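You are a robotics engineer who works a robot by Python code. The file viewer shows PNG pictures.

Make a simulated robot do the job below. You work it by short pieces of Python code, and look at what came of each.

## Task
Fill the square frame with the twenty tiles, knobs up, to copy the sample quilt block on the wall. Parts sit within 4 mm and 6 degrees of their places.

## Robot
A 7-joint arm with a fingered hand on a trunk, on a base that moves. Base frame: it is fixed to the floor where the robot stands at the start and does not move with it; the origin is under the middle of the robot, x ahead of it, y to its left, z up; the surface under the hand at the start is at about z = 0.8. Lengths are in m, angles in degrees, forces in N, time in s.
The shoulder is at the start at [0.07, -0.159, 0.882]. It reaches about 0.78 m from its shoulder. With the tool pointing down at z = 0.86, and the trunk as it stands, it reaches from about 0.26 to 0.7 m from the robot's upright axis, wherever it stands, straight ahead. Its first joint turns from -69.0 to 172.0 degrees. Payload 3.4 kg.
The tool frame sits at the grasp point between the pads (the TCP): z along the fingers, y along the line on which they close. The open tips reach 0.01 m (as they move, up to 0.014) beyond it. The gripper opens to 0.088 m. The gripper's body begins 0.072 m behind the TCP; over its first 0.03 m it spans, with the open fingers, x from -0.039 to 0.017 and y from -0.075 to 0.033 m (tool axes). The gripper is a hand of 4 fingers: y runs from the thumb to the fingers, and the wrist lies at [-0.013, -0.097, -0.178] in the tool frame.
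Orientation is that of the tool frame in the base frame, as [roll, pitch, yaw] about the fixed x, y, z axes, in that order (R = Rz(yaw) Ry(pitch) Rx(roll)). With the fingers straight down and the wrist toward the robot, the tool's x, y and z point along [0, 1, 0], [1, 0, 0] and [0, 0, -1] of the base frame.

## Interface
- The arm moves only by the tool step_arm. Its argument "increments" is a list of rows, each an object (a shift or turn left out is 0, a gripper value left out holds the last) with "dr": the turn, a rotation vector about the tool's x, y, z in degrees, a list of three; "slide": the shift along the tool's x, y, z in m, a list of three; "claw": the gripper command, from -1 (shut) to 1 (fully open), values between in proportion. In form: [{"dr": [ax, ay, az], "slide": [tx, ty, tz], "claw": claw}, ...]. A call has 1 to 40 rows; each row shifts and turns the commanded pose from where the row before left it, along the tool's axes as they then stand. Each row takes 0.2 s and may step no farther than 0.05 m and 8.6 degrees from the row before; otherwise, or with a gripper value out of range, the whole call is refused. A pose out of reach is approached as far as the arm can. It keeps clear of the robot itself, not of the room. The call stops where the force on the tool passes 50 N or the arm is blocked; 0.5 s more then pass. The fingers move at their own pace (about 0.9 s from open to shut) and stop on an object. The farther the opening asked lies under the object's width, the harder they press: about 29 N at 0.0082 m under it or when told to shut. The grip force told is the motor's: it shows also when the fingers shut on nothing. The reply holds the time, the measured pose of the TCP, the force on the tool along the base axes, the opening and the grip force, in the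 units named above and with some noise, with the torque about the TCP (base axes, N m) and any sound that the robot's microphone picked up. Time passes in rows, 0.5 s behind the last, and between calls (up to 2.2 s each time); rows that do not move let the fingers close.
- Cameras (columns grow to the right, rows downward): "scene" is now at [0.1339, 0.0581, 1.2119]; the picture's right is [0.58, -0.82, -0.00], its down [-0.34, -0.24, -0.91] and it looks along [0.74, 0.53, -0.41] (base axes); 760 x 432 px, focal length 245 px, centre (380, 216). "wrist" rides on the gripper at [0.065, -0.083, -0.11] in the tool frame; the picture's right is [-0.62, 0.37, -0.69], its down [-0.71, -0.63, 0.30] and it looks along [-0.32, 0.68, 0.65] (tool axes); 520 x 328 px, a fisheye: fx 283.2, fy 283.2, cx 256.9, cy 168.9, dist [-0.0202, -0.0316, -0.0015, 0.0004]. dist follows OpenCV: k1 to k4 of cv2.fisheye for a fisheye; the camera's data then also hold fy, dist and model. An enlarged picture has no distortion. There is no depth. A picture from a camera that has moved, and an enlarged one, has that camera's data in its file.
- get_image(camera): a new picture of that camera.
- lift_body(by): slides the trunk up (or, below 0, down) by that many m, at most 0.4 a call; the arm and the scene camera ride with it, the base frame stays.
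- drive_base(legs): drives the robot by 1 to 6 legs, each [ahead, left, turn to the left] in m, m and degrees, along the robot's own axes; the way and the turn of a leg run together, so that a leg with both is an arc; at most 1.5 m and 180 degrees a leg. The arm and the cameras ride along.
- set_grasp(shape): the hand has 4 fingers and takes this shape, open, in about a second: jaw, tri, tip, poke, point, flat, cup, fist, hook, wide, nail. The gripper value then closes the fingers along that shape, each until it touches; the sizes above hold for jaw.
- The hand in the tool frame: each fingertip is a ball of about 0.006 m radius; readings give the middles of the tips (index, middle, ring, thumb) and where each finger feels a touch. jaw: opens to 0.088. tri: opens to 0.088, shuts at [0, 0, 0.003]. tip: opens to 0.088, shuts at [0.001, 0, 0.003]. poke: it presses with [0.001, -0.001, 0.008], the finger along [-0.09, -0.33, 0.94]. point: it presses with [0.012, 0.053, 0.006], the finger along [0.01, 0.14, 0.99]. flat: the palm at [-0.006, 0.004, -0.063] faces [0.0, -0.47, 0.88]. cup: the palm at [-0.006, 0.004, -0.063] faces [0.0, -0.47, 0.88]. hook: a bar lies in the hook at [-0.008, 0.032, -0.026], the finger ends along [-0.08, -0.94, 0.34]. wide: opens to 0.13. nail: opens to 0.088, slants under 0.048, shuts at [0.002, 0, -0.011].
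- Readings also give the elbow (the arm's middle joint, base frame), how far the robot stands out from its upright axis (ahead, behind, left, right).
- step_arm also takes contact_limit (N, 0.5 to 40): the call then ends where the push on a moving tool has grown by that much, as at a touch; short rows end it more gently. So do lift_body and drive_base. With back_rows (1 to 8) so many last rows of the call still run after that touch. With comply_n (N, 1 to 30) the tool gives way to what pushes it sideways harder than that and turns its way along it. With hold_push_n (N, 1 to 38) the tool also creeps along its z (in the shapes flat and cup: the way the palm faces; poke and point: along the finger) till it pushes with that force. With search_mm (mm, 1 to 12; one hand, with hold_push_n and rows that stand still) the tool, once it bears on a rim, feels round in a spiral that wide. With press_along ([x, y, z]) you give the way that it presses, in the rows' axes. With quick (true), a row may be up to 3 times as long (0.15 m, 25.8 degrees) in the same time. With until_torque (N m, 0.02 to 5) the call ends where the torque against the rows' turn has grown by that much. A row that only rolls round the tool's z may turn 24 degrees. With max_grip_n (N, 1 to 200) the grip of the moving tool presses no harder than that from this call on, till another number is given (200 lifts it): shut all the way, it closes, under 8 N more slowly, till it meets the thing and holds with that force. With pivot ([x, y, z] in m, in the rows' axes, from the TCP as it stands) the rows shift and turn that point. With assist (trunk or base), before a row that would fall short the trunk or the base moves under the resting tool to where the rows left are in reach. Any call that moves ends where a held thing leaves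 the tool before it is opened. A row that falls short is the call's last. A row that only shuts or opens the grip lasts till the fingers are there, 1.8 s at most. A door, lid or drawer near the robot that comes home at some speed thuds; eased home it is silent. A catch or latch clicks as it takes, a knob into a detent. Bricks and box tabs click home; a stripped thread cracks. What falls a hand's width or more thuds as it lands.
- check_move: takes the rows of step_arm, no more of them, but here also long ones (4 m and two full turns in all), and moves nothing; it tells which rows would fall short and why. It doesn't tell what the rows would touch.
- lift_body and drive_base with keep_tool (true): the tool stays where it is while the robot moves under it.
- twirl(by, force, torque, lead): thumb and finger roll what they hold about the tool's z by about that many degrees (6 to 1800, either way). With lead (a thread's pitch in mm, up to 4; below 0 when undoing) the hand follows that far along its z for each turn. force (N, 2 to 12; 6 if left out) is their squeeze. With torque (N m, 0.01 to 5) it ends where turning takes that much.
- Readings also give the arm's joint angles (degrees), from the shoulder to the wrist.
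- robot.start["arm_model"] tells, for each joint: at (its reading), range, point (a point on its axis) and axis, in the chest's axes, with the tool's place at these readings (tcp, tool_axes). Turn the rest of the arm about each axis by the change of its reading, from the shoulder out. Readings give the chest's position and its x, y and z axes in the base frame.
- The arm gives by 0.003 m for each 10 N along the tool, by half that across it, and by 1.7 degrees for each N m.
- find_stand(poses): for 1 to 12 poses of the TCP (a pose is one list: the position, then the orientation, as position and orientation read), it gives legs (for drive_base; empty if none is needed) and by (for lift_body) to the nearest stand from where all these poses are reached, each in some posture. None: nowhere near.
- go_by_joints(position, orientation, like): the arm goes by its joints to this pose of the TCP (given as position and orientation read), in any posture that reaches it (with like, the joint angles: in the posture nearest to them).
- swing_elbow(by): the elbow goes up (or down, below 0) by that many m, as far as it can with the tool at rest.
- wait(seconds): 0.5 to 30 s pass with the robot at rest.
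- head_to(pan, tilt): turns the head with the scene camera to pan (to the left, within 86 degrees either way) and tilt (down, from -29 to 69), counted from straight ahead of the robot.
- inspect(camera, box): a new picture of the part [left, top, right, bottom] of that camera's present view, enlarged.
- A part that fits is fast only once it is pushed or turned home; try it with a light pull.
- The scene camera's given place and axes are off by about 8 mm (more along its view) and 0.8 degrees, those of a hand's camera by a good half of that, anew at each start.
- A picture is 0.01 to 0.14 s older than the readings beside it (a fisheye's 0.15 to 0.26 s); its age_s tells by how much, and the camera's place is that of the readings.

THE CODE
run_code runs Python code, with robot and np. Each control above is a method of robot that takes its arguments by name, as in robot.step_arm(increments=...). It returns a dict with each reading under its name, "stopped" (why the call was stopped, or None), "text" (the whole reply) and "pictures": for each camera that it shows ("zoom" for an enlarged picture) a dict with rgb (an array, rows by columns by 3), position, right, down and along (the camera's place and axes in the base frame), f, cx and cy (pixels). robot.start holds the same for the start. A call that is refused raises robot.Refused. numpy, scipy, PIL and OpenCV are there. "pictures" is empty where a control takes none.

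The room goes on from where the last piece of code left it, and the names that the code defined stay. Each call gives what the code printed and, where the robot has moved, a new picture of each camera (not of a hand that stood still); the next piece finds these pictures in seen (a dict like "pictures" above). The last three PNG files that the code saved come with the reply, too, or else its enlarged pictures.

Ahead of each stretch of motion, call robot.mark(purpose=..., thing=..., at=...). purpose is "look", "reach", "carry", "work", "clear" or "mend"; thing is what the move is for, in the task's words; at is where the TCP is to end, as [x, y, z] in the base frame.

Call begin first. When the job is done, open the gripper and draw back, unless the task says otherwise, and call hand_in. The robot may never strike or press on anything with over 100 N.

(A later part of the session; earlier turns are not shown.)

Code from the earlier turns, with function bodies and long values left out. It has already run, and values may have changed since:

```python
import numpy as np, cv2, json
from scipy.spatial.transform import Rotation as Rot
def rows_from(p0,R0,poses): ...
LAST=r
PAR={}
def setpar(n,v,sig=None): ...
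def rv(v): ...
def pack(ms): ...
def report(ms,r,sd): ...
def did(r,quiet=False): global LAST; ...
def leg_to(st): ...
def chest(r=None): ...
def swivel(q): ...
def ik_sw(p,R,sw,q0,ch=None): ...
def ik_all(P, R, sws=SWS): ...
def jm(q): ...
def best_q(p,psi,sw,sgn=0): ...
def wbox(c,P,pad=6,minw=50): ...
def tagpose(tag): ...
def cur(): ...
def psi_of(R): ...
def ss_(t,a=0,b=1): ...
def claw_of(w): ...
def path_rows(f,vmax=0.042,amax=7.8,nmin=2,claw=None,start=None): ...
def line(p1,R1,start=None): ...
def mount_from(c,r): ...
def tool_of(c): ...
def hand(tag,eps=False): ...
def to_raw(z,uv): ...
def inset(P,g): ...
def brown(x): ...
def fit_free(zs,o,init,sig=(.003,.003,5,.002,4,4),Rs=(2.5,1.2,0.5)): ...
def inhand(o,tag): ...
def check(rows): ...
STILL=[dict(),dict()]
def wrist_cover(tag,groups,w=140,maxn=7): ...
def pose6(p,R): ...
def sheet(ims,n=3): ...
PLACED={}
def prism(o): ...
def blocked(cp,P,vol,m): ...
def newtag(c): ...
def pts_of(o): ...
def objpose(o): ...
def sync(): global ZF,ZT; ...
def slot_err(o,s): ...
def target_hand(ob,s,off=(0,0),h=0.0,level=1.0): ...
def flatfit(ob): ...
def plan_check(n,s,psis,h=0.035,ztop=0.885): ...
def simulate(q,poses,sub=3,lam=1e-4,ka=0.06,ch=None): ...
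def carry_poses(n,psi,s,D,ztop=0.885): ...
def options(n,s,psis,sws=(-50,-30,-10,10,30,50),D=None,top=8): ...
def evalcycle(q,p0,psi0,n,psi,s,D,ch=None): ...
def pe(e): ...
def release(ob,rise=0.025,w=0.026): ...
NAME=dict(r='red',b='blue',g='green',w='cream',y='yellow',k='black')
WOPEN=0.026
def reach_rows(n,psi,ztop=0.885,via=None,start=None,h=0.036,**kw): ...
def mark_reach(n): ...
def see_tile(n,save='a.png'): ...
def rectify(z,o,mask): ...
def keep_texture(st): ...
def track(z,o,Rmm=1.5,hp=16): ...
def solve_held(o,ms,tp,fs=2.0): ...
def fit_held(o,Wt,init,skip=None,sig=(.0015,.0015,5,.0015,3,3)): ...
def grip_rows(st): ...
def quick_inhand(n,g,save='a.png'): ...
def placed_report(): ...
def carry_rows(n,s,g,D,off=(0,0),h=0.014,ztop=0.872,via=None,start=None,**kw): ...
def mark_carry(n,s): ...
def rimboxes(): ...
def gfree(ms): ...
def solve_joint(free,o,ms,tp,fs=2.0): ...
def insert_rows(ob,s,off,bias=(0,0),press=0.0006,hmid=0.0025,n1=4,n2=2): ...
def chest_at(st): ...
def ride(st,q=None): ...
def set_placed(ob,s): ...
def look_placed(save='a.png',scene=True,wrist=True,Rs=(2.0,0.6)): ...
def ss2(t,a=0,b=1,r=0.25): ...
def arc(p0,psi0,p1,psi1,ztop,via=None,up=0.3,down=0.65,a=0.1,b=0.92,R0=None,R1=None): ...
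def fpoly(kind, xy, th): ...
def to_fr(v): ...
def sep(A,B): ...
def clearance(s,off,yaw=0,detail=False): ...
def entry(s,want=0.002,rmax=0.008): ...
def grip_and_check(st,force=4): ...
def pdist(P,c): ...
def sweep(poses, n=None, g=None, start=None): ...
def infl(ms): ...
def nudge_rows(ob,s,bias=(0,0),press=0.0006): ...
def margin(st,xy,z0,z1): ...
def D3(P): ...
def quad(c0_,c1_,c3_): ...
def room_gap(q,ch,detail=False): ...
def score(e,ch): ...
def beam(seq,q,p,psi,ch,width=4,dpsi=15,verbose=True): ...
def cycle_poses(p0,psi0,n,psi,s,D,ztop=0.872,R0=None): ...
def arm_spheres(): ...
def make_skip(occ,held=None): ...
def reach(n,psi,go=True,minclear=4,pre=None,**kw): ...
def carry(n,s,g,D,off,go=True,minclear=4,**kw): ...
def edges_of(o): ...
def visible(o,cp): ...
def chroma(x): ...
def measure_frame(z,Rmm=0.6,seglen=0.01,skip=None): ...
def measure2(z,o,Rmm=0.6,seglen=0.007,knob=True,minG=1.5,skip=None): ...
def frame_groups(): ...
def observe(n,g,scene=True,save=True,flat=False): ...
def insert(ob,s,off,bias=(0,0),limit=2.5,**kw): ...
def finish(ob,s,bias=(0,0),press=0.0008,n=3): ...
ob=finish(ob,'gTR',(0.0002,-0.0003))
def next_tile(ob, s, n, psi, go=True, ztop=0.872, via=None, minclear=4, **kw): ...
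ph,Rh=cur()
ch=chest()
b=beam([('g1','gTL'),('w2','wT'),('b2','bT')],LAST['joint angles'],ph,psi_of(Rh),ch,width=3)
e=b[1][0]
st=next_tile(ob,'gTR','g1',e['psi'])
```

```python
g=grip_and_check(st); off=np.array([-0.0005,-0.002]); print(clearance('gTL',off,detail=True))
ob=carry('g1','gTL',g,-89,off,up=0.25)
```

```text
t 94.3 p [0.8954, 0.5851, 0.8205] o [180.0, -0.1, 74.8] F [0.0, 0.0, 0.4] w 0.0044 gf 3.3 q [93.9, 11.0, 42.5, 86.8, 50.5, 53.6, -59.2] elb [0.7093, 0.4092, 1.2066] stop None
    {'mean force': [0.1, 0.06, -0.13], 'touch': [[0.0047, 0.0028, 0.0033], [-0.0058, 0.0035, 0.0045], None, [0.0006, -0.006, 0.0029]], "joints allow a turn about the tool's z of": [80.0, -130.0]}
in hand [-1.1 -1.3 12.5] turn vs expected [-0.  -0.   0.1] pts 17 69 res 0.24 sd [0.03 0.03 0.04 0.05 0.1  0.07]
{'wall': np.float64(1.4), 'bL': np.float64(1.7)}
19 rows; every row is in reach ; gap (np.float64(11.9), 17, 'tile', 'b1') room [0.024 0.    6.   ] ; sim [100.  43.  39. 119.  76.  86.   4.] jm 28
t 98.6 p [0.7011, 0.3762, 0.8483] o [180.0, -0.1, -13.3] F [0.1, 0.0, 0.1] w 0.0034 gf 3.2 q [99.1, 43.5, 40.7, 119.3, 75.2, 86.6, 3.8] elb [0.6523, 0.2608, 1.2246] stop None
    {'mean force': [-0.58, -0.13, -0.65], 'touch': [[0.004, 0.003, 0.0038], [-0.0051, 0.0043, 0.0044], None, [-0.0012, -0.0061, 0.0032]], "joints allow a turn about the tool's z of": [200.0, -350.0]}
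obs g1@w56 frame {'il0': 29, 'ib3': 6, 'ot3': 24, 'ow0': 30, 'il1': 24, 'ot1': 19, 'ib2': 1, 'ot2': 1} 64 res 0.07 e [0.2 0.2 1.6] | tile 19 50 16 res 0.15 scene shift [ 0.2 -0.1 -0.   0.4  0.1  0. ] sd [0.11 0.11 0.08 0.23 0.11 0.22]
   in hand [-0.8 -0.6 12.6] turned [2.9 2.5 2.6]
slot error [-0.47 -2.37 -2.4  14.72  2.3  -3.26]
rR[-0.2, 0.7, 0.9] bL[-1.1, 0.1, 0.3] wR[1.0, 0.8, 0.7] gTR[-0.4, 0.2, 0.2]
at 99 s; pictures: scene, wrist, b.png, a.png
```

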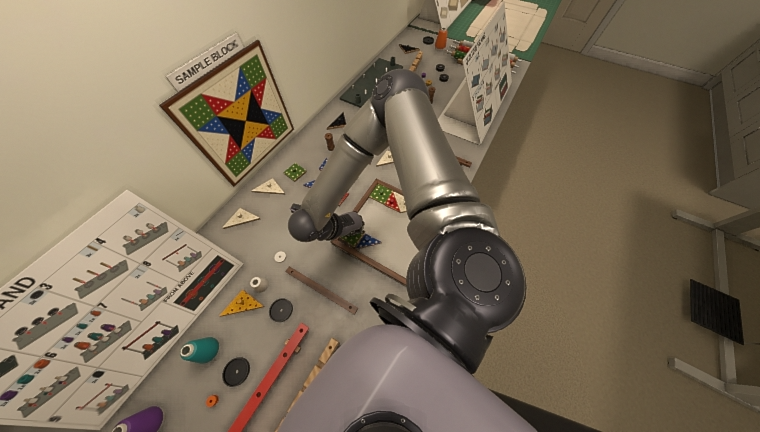

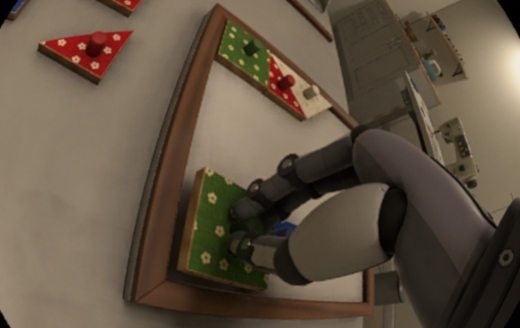

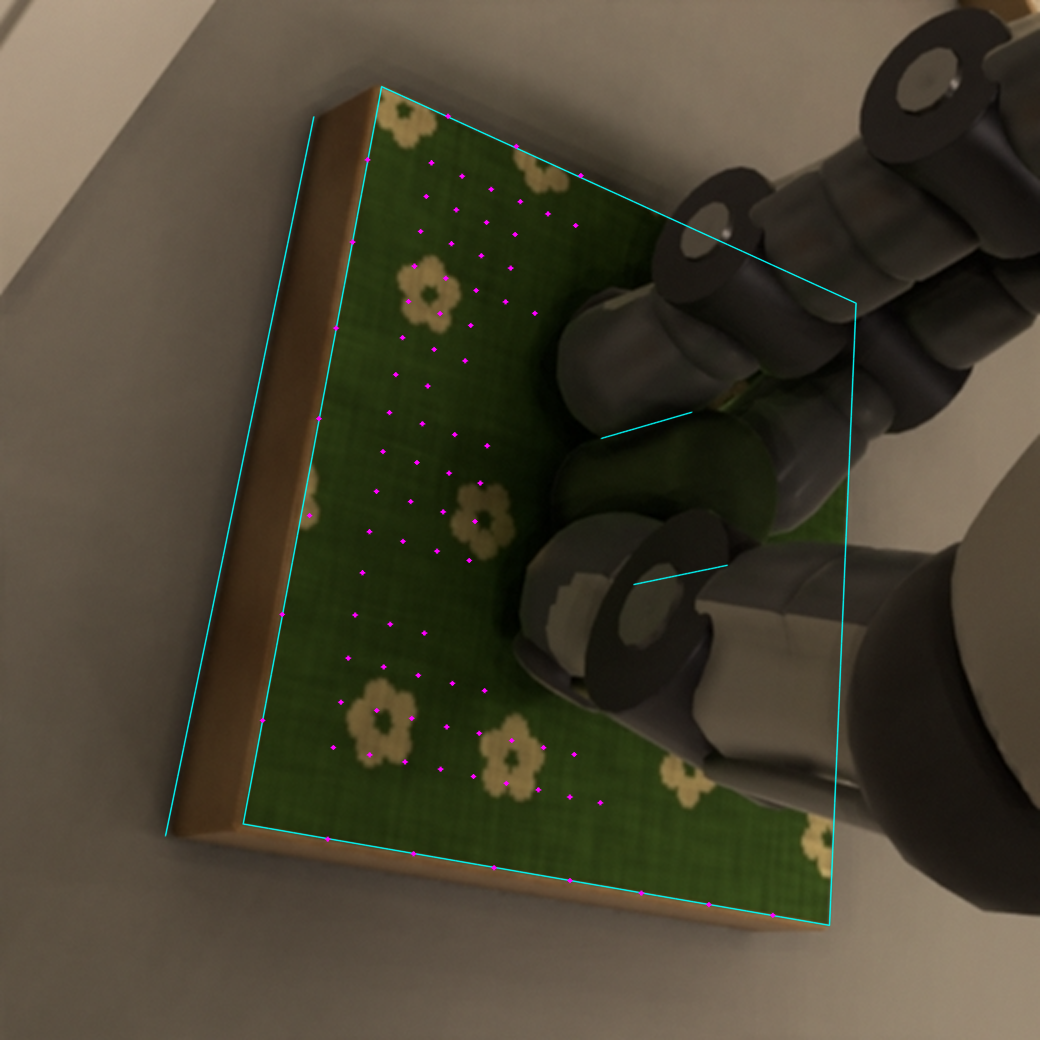

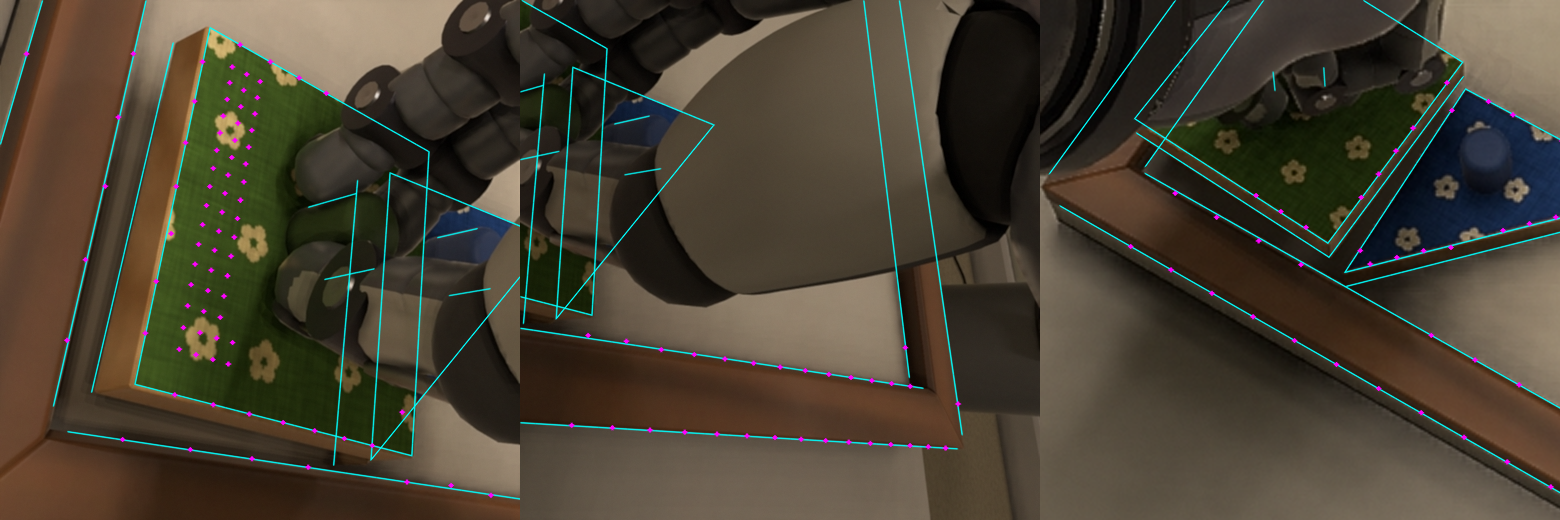

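```python
ob=insert(ob,'gTL',(-0.0005,-0.002),bias=(0.0,0.0002),limit=4)
```

```text
entry {'wall': np.float64(1.4), 'bL': np.float64(1.5)} home {'wall': np.float64(0.7), 'bL': np.float64(2.0)}
t 100.4 p [0.7023, 0.3785, 0.8346] o [176.8, 2.4, -11.4] F [1.1, -0.5, 0.9] w 0.0034 gf 2.4 q [95.8, 38.8, 40.7, 114.7, 76.7, 87.2, 1.6] elb [0.6663, 0.279, 1.2147] stop None
    {'mean force': [0.25, -0.57, 1.48], 'touch': [[0.0041, 0.0041, 0.0037], [-0.0048, 0.0036, 0.0034], None, [-0.0008, -0.0059, 0.0033]], "joints allow a turn about the tool's z of": [200.0, -340.0]}
obs g1@w58 frame {'il0': 16, 'ib3': 1, 'ot3': 15, 'ow0': 32, 'il1': 13, 'ib2': 2, 'ot2': 1} 60 res 0.06 e [ 0.3 -0.5  0.9] | tile 17 75 16 res 0.15 scene shift [ 0.2  0.3 -0.   0.4  0.1 -0. ] sd [0.13 0.15 0.07 0.23 0.08 0.1 ]
   in hand [-0.6 -0.6 12. ] turned [ 0.4 -0.1  0.1]
slot error (free fit) [ 0.22 -0.12 -0.24 -0.24 -0.03 -0.17]
rR[-0.1, 1.1, 0.8] bL[-1.2, 0.2, 0.6] wR[1.2, 1.2, 0.7] gTR[-0.4, 0.4, 0.0]
at 100 s; pictures: scene, wrist, a.png
```

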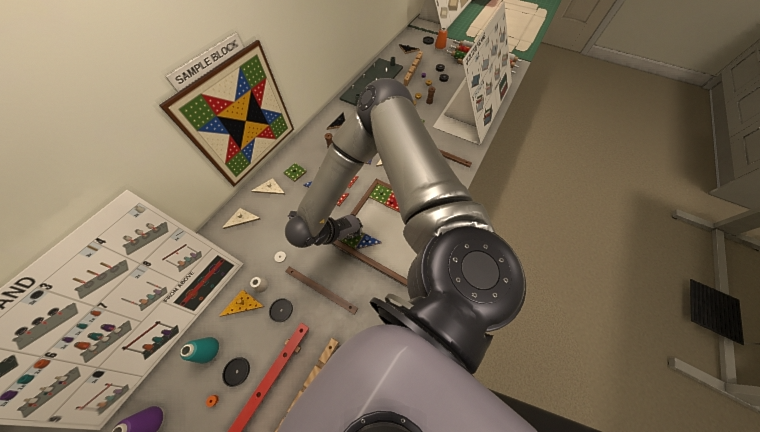

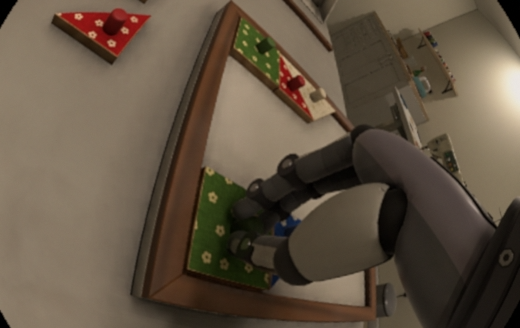

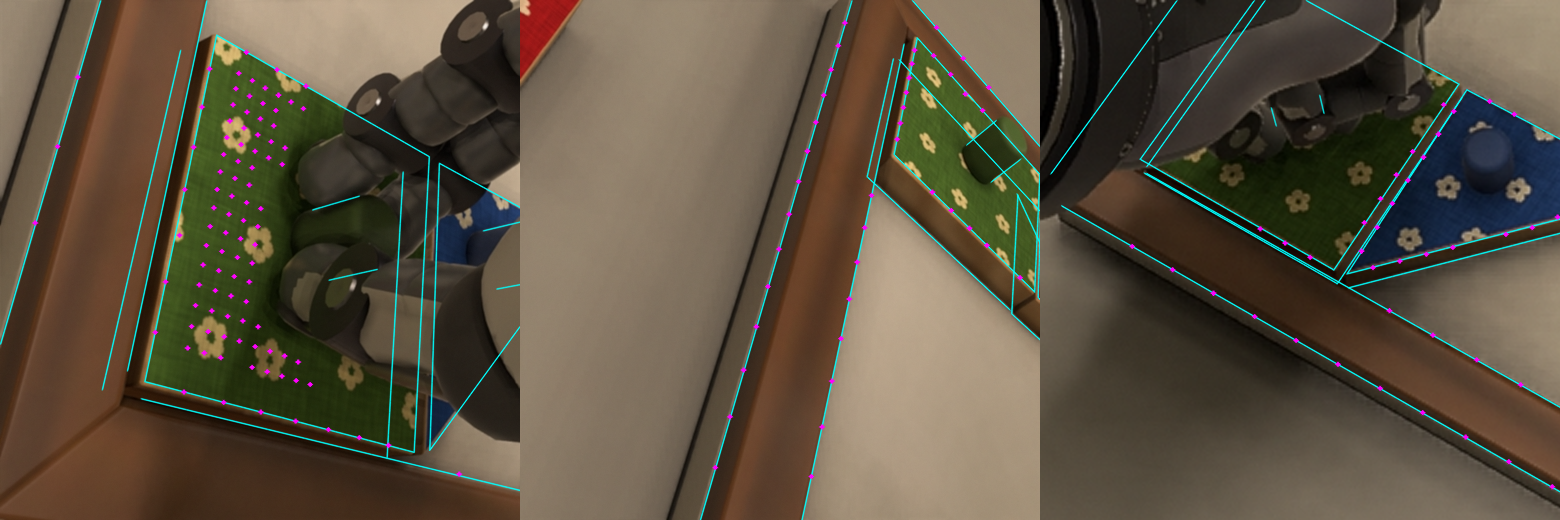

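```python
ph,Rh=cur(); ch=chest()
b=beam([('w2','wT'),('b2','bT'),('r1','rT')],LAST['joint angles'],ph,psi_of(Rh),ch,width=3,dpsi=10)
e=b[1][0]; st=next_tile(ob,'gTL','w2',e['psi'])
```

```text
total 16.5
  7.3 gap 27 body 190 step 14 w2 wT psi -35 D -115 jm 26 30 q4 [ 33. 120.] err 0 trav 671 [78, 11, 51, 33, 76, 44, -97] [95, 53, 44, 95, 98, 85, 10]
  6.0 gap 146 body 215 step 13 b2 bT psi -15 D 81 jm 26 38 q4 [ 83. 103.] err 0 trav 605 [97, 44, 34, 83, 42, 29, -79] [132, 63, -15, 97, 14, -34, -134]
  3.1 gap 244 body 191 step 6 r1 rT psi 65 D 2 jm 30 37 q4 [ 79. 114.] err 0 trav 314 [106, 47, 11, 79, 24, -35, -125] [133, 63, -11, 112, 14, -19, -134]
13 rows; every row is in reach ; gap (np.float64(19.8), 0, 'tips', 'b1') room [0.027 2.    4.   ] ; sim [ 83.  14.  51.  40.  75.  47. -95.] jm 25
    {"joints allow a turn about the tool's z of": [200.0, -340.0]}
t 105.6 p [1.0377, 0.4306, 0.8429] o [-179.6, 0.1, 55.3] F [0.1, 0.8, -0.4] w 0.0261 gf 0.1 q [83.5, 13.8, 49.7, 40.4, 76.5, 46.4, -95.3] elb [0.7015, 0.3982, 1.1608] stop None
    {'mean force': [0.13, 0.4, -0.2], "joints allow a turn about the tool's z of": [10.0, -40.0]}
see w2 19 res 0.015 shift [ 0.6 -0.2 -0.1 -1. ] sd [0.09 0.14 0.1  0.24] in hand [-3.4  1.5 36. ]
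at 106 s; pictures: scene, wrist, a.png
```

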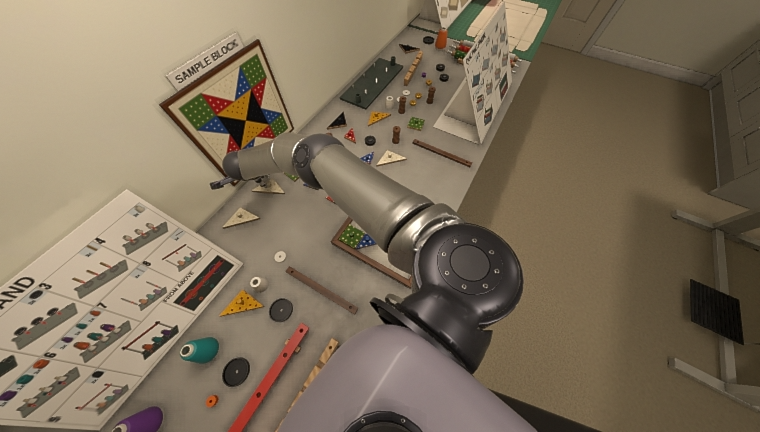

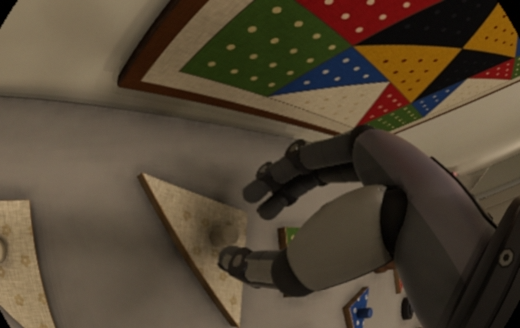

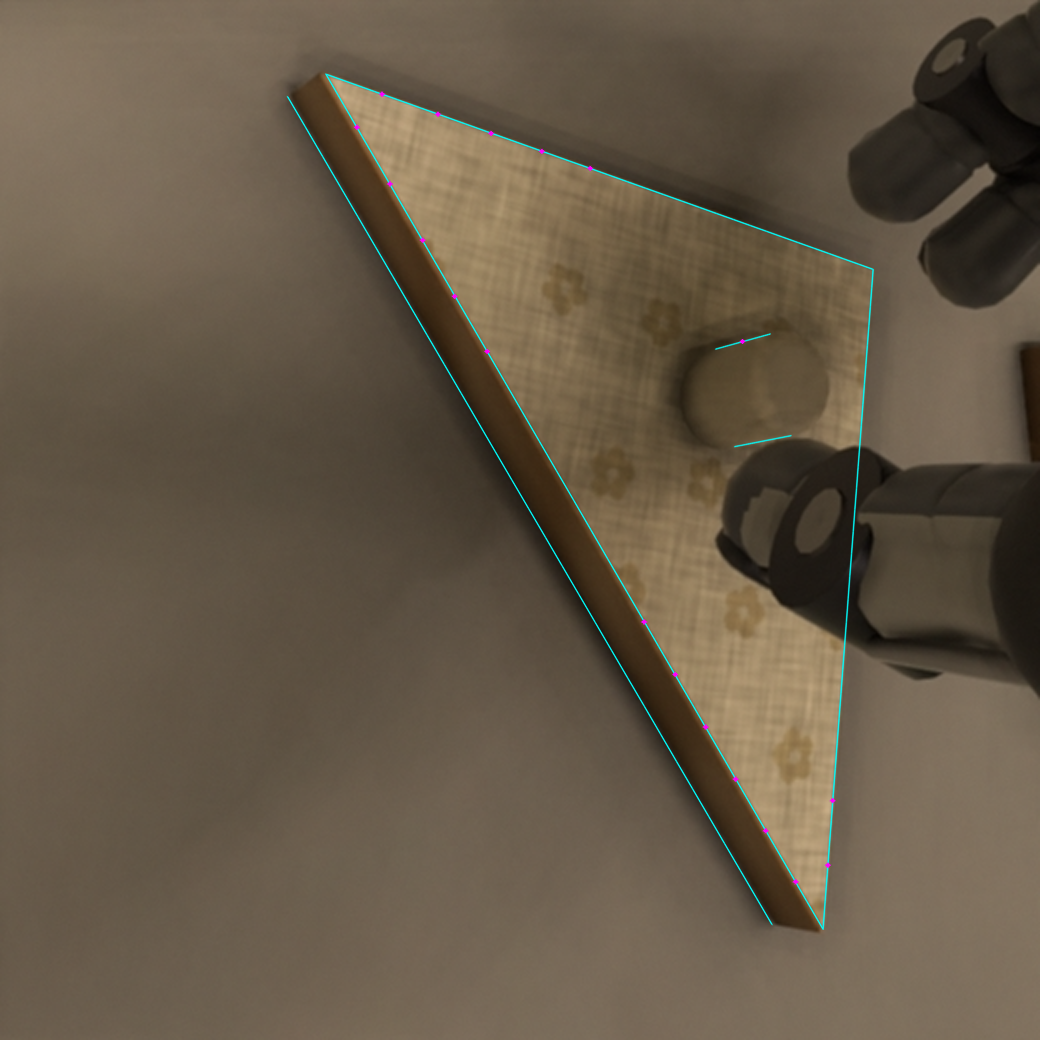

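```python
g=grip_and_check(st); off=np.array([-0.0025,0.0]); print(clearance('wT',off,detail=True))
ob=carry('w2','wT',g,-115,off,up=0.2,down=0.75)
```

```text
t 108.3 p [1.0376, 0.4272, 0.8192] o [179.9, 0.1, 55.2] F [-0.3, 0.6, 0.5] w 0.0025 gf 3.0 q [79.0, 11.2, 49.9, 33.6, 77.0, 44.3, -97.0] elb [0.701, 0.4122, 1.1372] stop None
    {'mean force': [-0.04, 0.05, 0.25], 'touch': [[0.0041, 0.0041, 0.0033], [-0.0053, 0.007, 0.0039], None, [-0.0017, -0.0041, 0.0027]], "joints allow a turn about the tool's z of": [10.0, -30.0]}
in hand [-3.2  0.8 12. ] turn vs expected [ 0.1  0.2 -0.3] pts 17 79 res 0.28 sd [0.01 0.04 0.04 0.05 0.11 0.08]
{'wall': np.float64(3.4), 'gTR': np.float64(1.3), 'gTL': np.float64(1.5)}
25 rows; every row is in reach ; gap (np.float64(15.8), 21, 'tile', 'rim') room [0.027 2.    4.   ] ; sim [99. 55. 42. 97. 98. 86. 10.] jm 26
t 113.8 p [0.7202, 0.2961, 0.8481] o [-179.8, -0.1, -60.5] F [0.2, 0.8, -0.7] w 0.0008 gf 4.4 q [99.8, 55.1, 42.7, 98.4, 98.1, 86.5, 10.5] elb [0.6128, 0.2208, 1.2135] stop None
    {'mean force': [0.05, -0.14, -0.23], 'touch': [[0.003, 0.0029, 0.0026], [-0.0059, 0.007, 0.0039], None, [-0.0015, -0.0046, 0.0029]], "joints allow a turn about the tool's z of": [170.0, -240.0]}
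obs w2@w62 frame {'ib2': 13, 'ot2': 6, 'ib3': 6, 'ot3': 30, 'il0': 23, 'ow0': 26, 'ib1': 2, 'ot1': 6} 71 res 0.08 e [ 0.2 -0.9  1.1] | tile 25 84 23 res 0.17 scene shift [ 0.2 -0.2 -0.   0.1  0.  -0. ] sd [0.09 0.19 0.07 0.15 0.08 0.12]
   in hand [-3.1  1.4 12.2] turned [0.1 0.6 2.1]
slot error [-3.76  1.07 -2.27 14.69 -0.64 -0.82]
rR[-0.2, 0.4, 0.3] bL[-0.9, 0.2, 0.3] wR[0.9, 0.5, 0.9] gTR[-0.5, 0.2, 0.2] gTL[0.1, -0.1, -0.1]
at 114 s; pictures: scene, wrist, b.png, a.png
```

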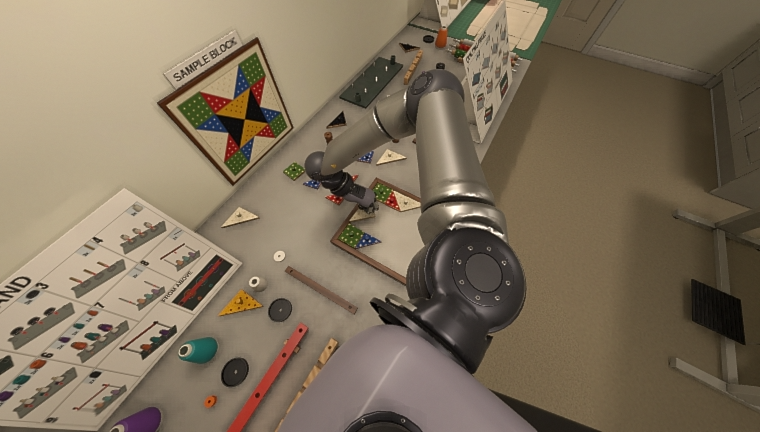

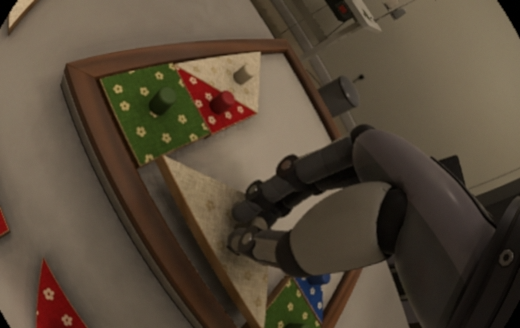

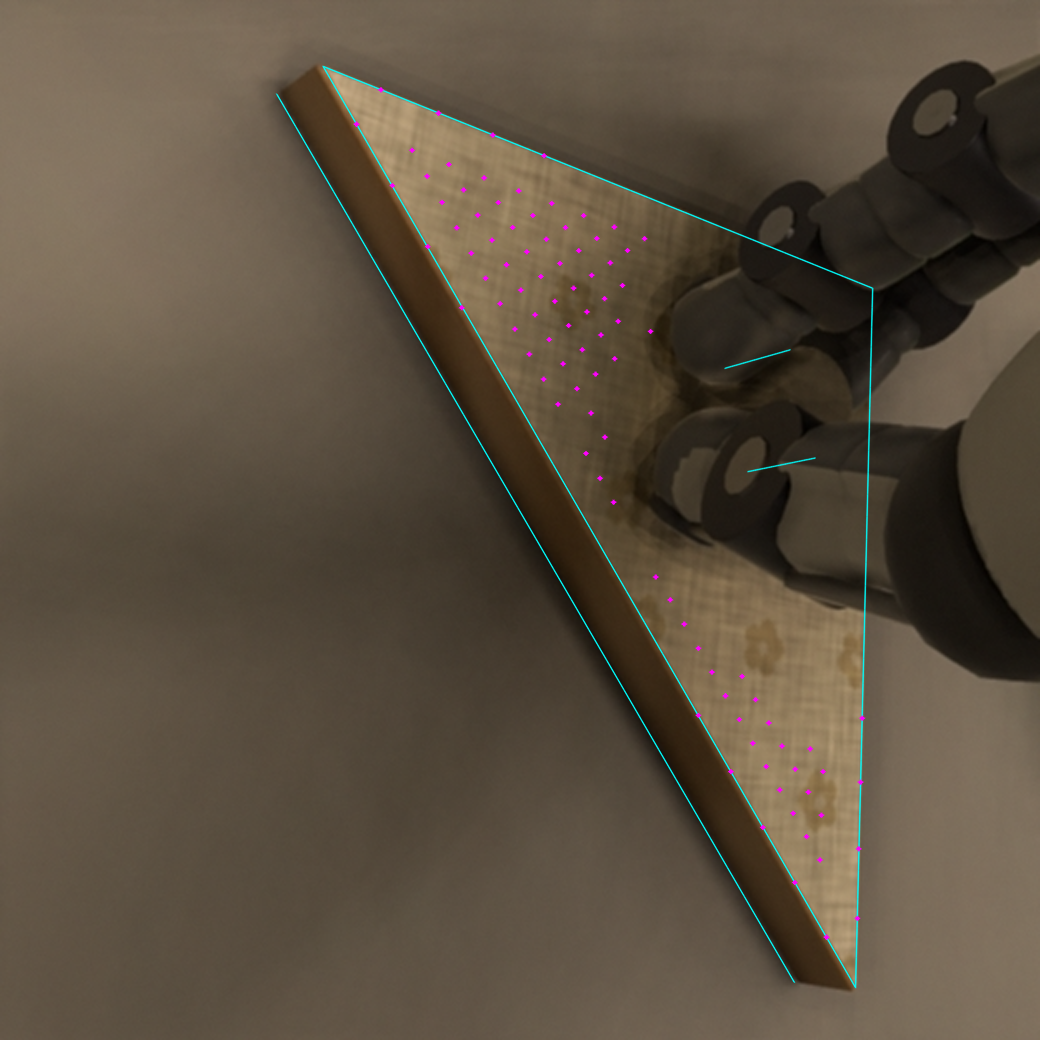

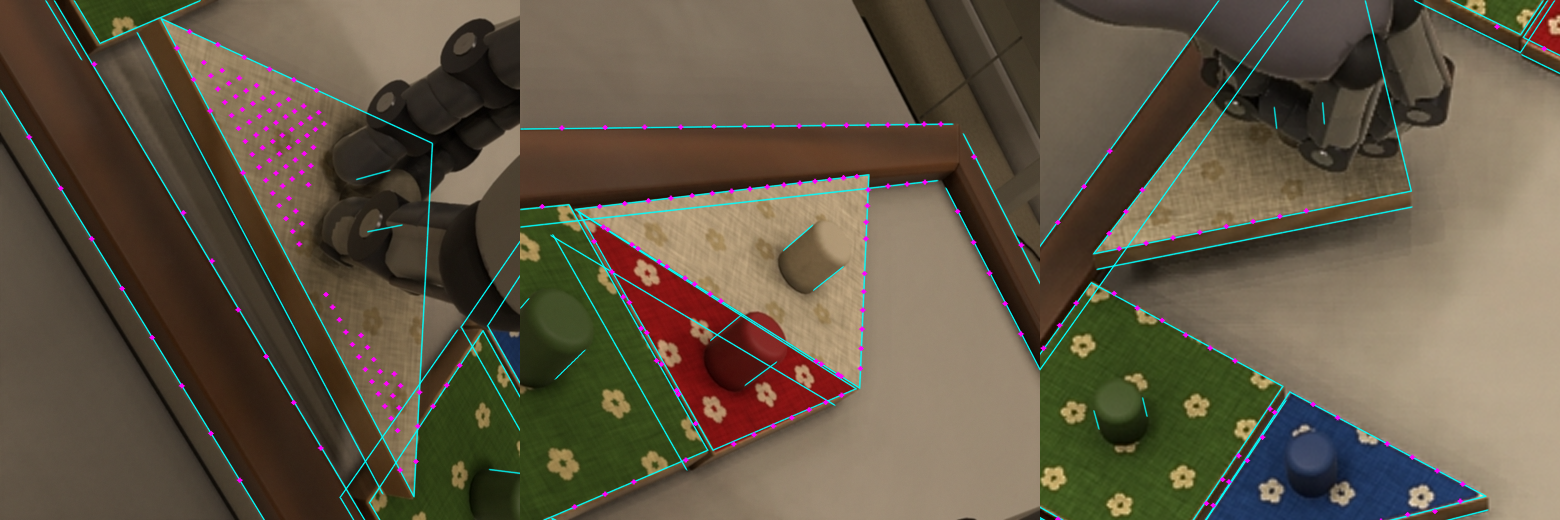

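```python
ob=insert(ob,'wT',(-0.0023,0.0),bias=(0.0004,0.0),limit=4,press=0.0004)
```

```text
entry {'wall': np.float64(2.8), 'gTR': np.float64(1.4), 'gTL': np.float64(1.5)} home {'wall': np.float64(0.5), 'gTR': np.float64(1.7), 'gTL': np.float64(1.5)}
t 115.6 p [0.7264, 0.294, 0.8345] o [180.0, 0.9, -58.0] F [-0.6, 1.0, 1.1] w 0.001 gf 3.9 q [97.1, 52.9, 42.7, 95.3, 97.8, 84.7, 7.2] elb [0.6214, 0.2301, 1.2063] stop None
    {'mean force': [-0.77, 0.5, 0.81], 'touch': [[0.0028, 0.003, 0.0024], [-0.0053, 0.0073, 0.0043], None, [-0.0019, -0.0038, 0.0027]], "joints allow a turn about the tool's z of": [170.0, -350.0]}
obs w2@w64 frame {'ib2': 14, 'ot2': 5, 'ib3': 6, 'ot3': 38, 'ow0': 22, 'ib1': 3, 'ot1': 7} 73 res 0.09 e [1.2 0.4 0.2] | tile 30 83 23 res 0.15 scene shift [ 0.1  0.  -0.   0.1 -0.  -0. ] sd [0.11 0.19 0.07 0.15 0.08 0.12]
   in hand [-3.2  1.6 12. ] turned [-0.1  0.   0.3]
slot error (free fit) [ 0.61 -0.35 -0.06 -0.3   0.13 -0.07]
rR[-0.2, 0.6, 0.6] bL[-0.8, 0.2, 0.4] wR[1.1, 0.6, 0.8] gTR[-0.5, 0.2, 0.2] gTL[0.0, -0.1, -0.2]
at 116 s; pictures: scene, wrist, a.png
```

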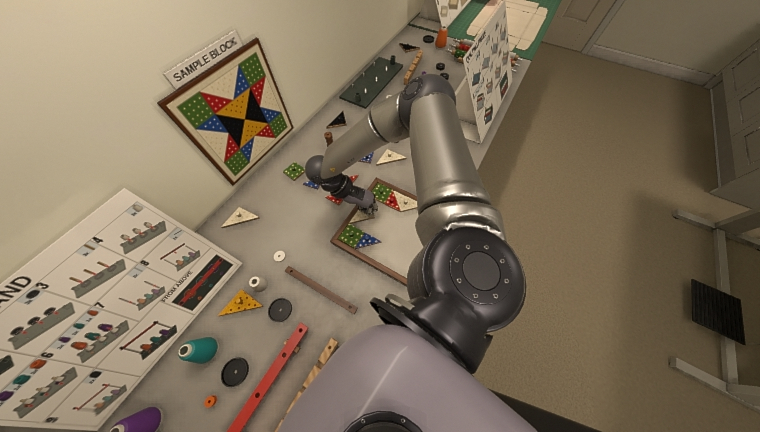

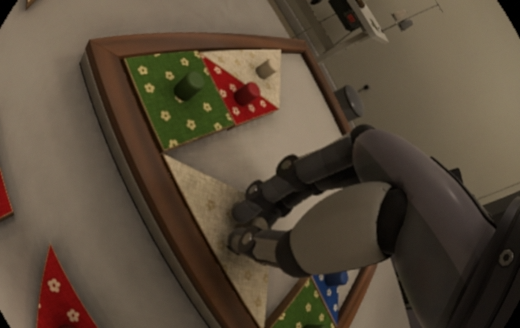

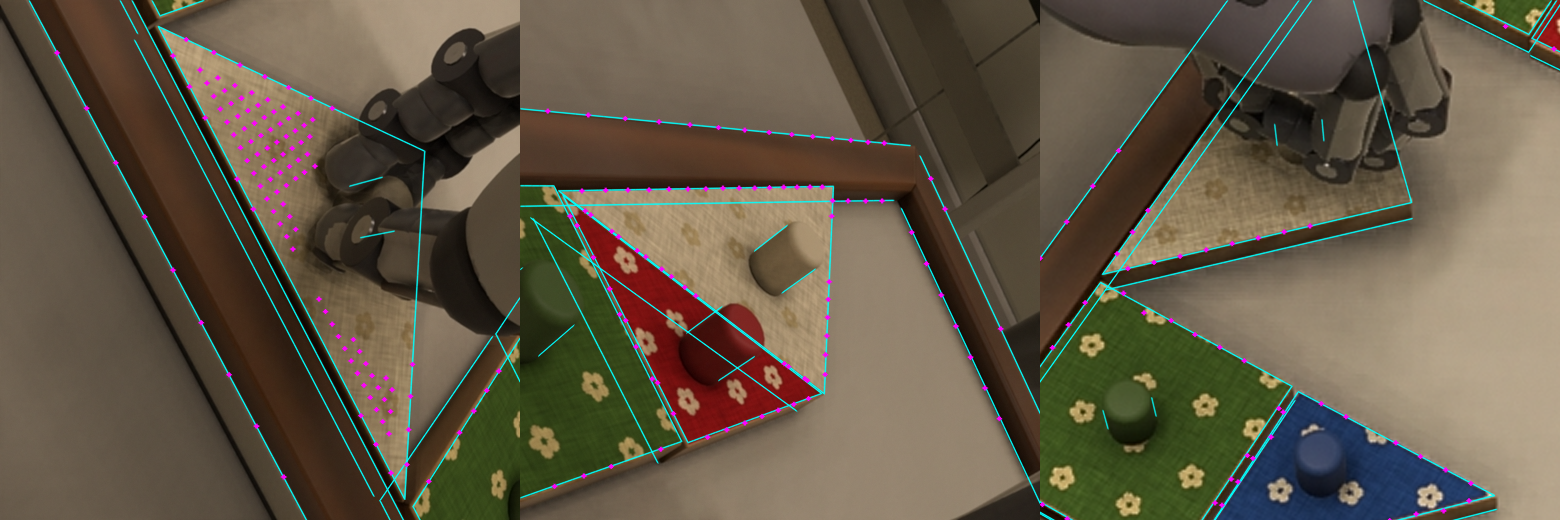

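```python
ph,Rh=cur(); ch=chest()
b=beam([('b2','bT'),('r1','rT'),('y1','yT')],LAST['joint angles'],ph,psi_of(Rh),ch,width=4,dpsi=10)
e=b[1][0]; st=next_tile(ob,'wT','b2',e['psi'])
if st:
    g=grip_and_check(st); off=entry('bT',want=0.0018)
```

```text
total 18.6
  6.0 gap 146 body 216 step 13 b2 bT psi -15 D 81 jm 26 36 q4 [ 84. 103.] err 0 trav 601 [99, 45, 33, 84, 43, 29, -80] [134, 62, -17, 97, 16, -35, -136]
  3.1 gap 244 body 192 step 5 r1 rT psi 65 D 2 jm 28 35 q4 [ 80. 115.] err 0 trav 308 [108, 46, 9, 80, 25, -36, -126] [135, 61, -13, 112, 17, -20, -135]
  9.5 gap 36 body 90 step 14 y1 yT psi 65 D -132 jm 27 29 q4 [ 95. 142.] err 0 trav 639 [95, 11, 43, 95, 38, 13, -112] [88, 82, 45, 134, 26, 86, -39]
26 rows; every row is in reach ; gap (np.float64(34.8), 0, 'fingers', 'r4') room [0.146 2.    4.   ] ; sim [104.  46.  31.  87.  46.  30. -83.] jm 25
    {"joints allow a turn about the tool's z of": [170.0, -360.0]}
t 123.4 p [0.9296, 0.3238, 0.8432] o [-179.6, 0.3, 74.9] F [0.1, 0.1, -0.2] w 0.0266 gf 0.0 q [103.7, 45.1, 31.2, 87.3, 46.4, 30.0, -82.4] elb [0.6447, 0.2545, 1.233] stop None
    {'mean force': [0.04, -0.17, 0.75], "joints allow a turn about the tool's z of": [100.0, -100.0]}
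see b2 15 res 0.012 shift [1.  0.5 0.1 0.2] sd [0.15 0.18 0.15 0.31] in hand [-2.7  1.6 34.5]
t 126.2 p [0.9301, 0.3208, 0.8233] o [179.8, 0.1, 75.0] F [0.1, 0.1, -0.4] w 0.0045 gf 2.5 q [99.2, 44.4, 32.8, 84.4, 42.0, 28.9, -78.8] elb [0.6476, 0.2576, 1.2167] stop None
    {'mean force': [0.02, -0.15, 0.08], 'touch': [[0.0037, 0.0043, 0.0032], [-0.0052, 0.0047, 0.0042], None, [-0.0007, -0.0048, 0.0032]], "joints allow a turn about the tool's z of": [100.0, -90.0]}
in hand [-1.8 -0.7 13.9] turn vs expected [ 0.6 -0.4 -0.3] pts 10 7 res 0.25 sd [0.24 0.24 0.37 0.42 0.45 0.49]
entry bT [-3.  2.] {'rR': np.float64(2.2), 'gTR': np.float64(2.7), 'wT': np.float64(1.8)} home {'wall': np.float64(1.6), 'rR': np.float64(1.4), 'gTR': np.float64(0.7), 'wT': np.float64(1.1)}
at 126 s; pictures: scene, wrist, a.png, b.png
```

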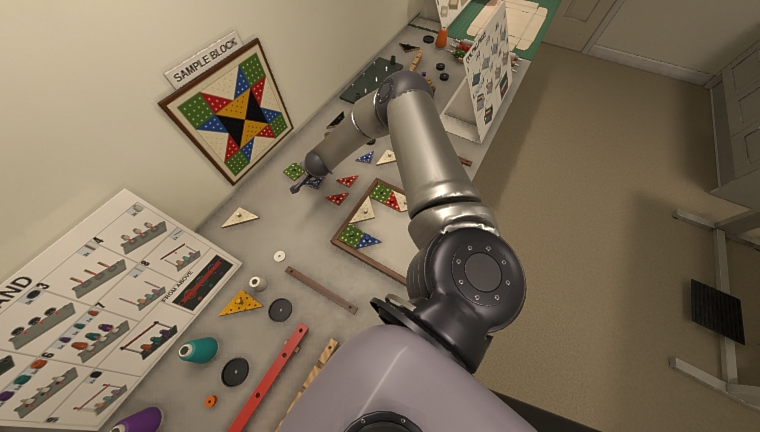

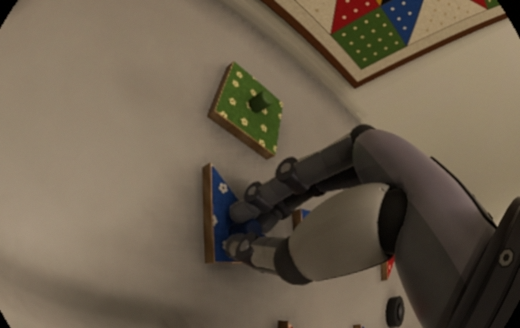

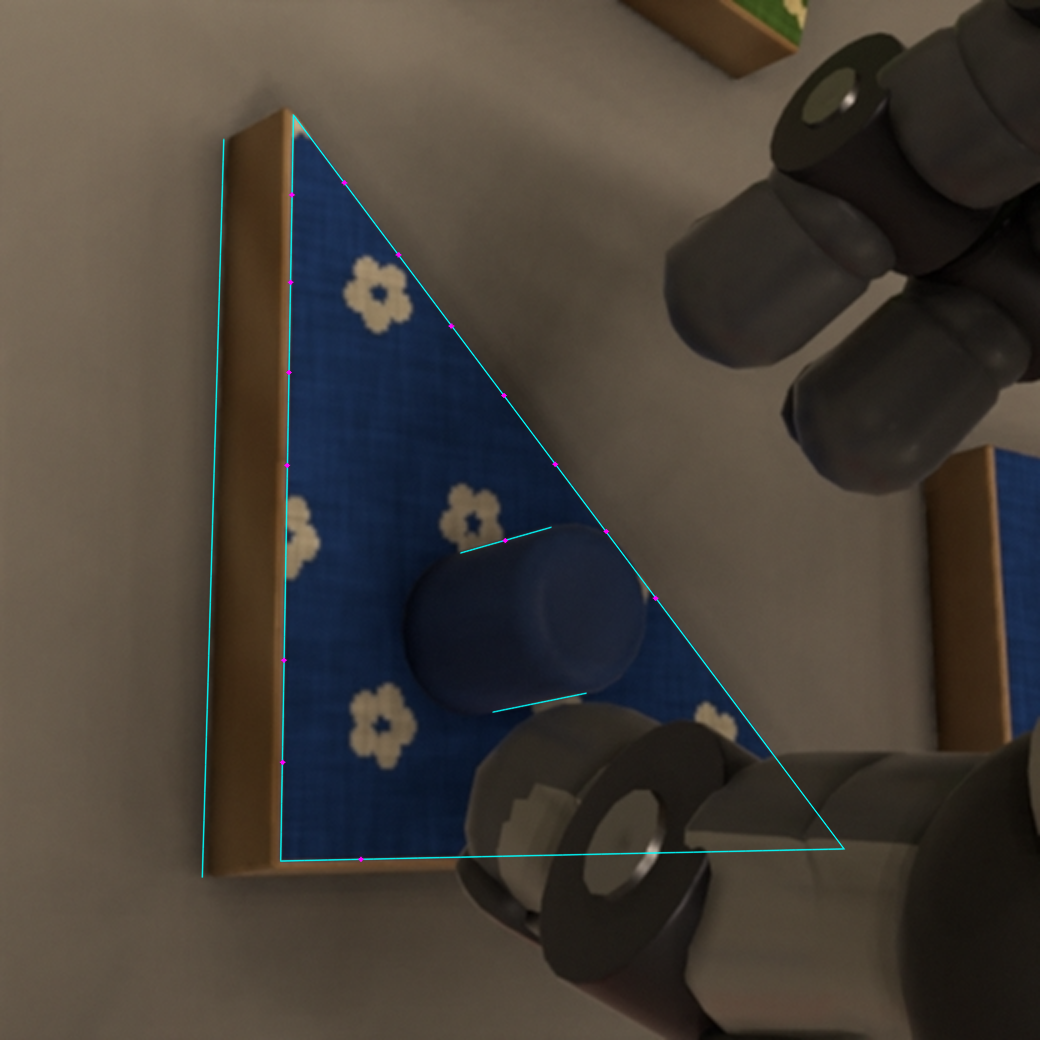

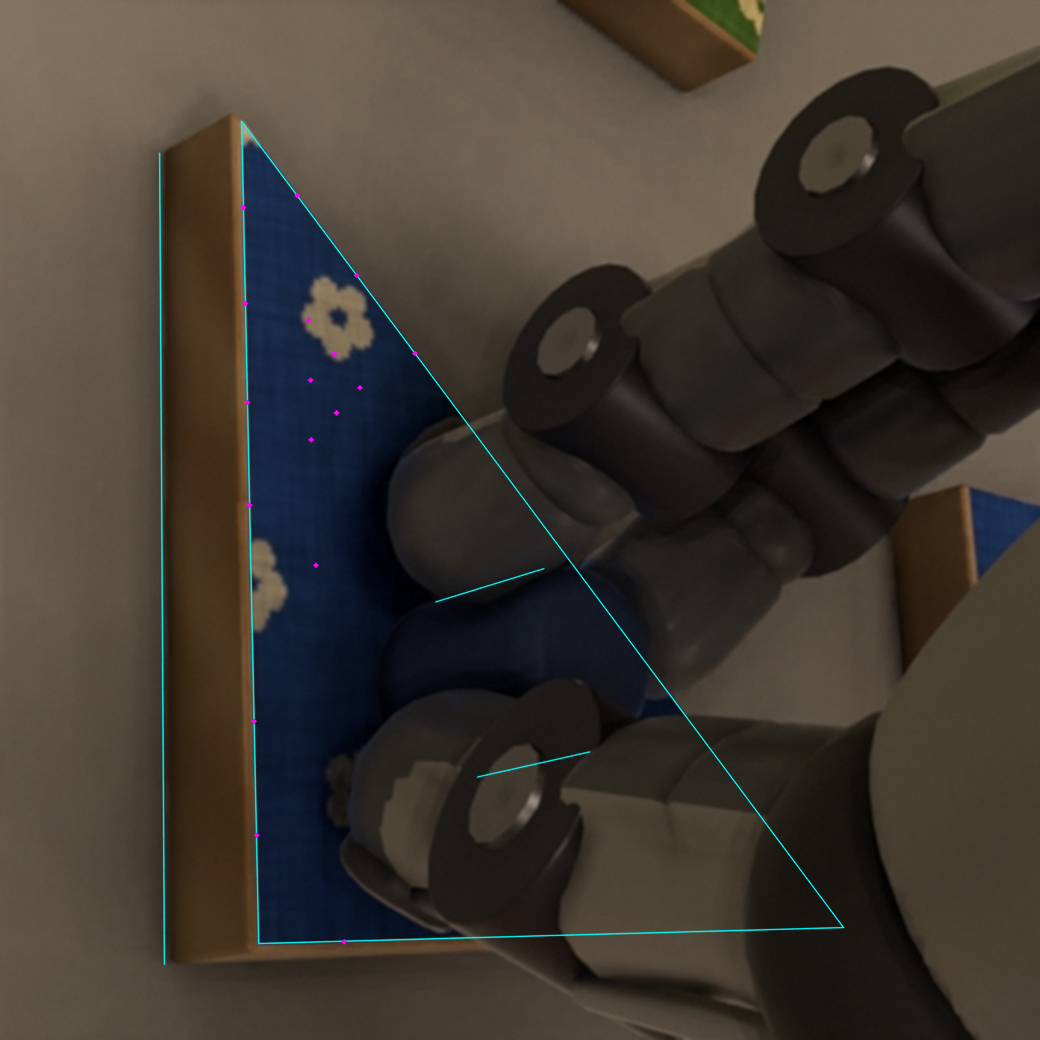

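```python
ob=carry('b2','bT',g,81,off,up=0.25,down=0.72)
```

```text
17 rows; every row is in reach ; gap (np.float64(7.5), 13, 'tile', 'w2') room [0.146 2.    4.   ] ; sim [ 141.   62.  -22.  101.   14.  -34. -133.] jm 25
t 130.1 p [0.7068, 0.2587, 0.8497] o [180.0, -0.2, 155.3] F [-0.4, -0.2, 0.0] w 0.0026 gf 3.1 q [140.4, 61.8, -21.6, 101.1, 14.5, -33.3, -133.8] elb [0.5362, 0.1869, 1.2845] stop None
    {'mean force': [-0.44, 0.04, -0.54], 'touch': [[0.0034, 0.0035, 0.0023], [-0.0047, 0.0054, 0.003], None, [-0.0017, -0.0052, 0.0027]], "joints allow a turn about the tool's z of": [30.0, -140.0]}
obs b2@w68 frame {'ot0': 8, 'ib1': 8, 'ot1': 14} 73 res 0.09 e [ 0.1  0.4 -0.1] | tile 10 6 15 res 0.11 scene shift [ 0.1  0.5  0.4 -0.6  0.6  0.3] sd [0.22 0.27 0.4  0.3  0.53 0.53]
   in hand [-1.9  0.3 14.1] turned [-1.5  1.8 -0.4]
slot error [-2.79  4.71  0.42 13.38  1.46  0.91]
rR[-0.4, 0.5, 1.0] bL[-0.6, 0.3, 0.5] wR[0.6, 0.7, 0.9] gTR[0.2, 0.9, 0.1] gTL[0.2, -0.0, -0.1] wT[0.7, -0.2, 0.2]
at 130 s; pictures: scene, wrist, a.png
```

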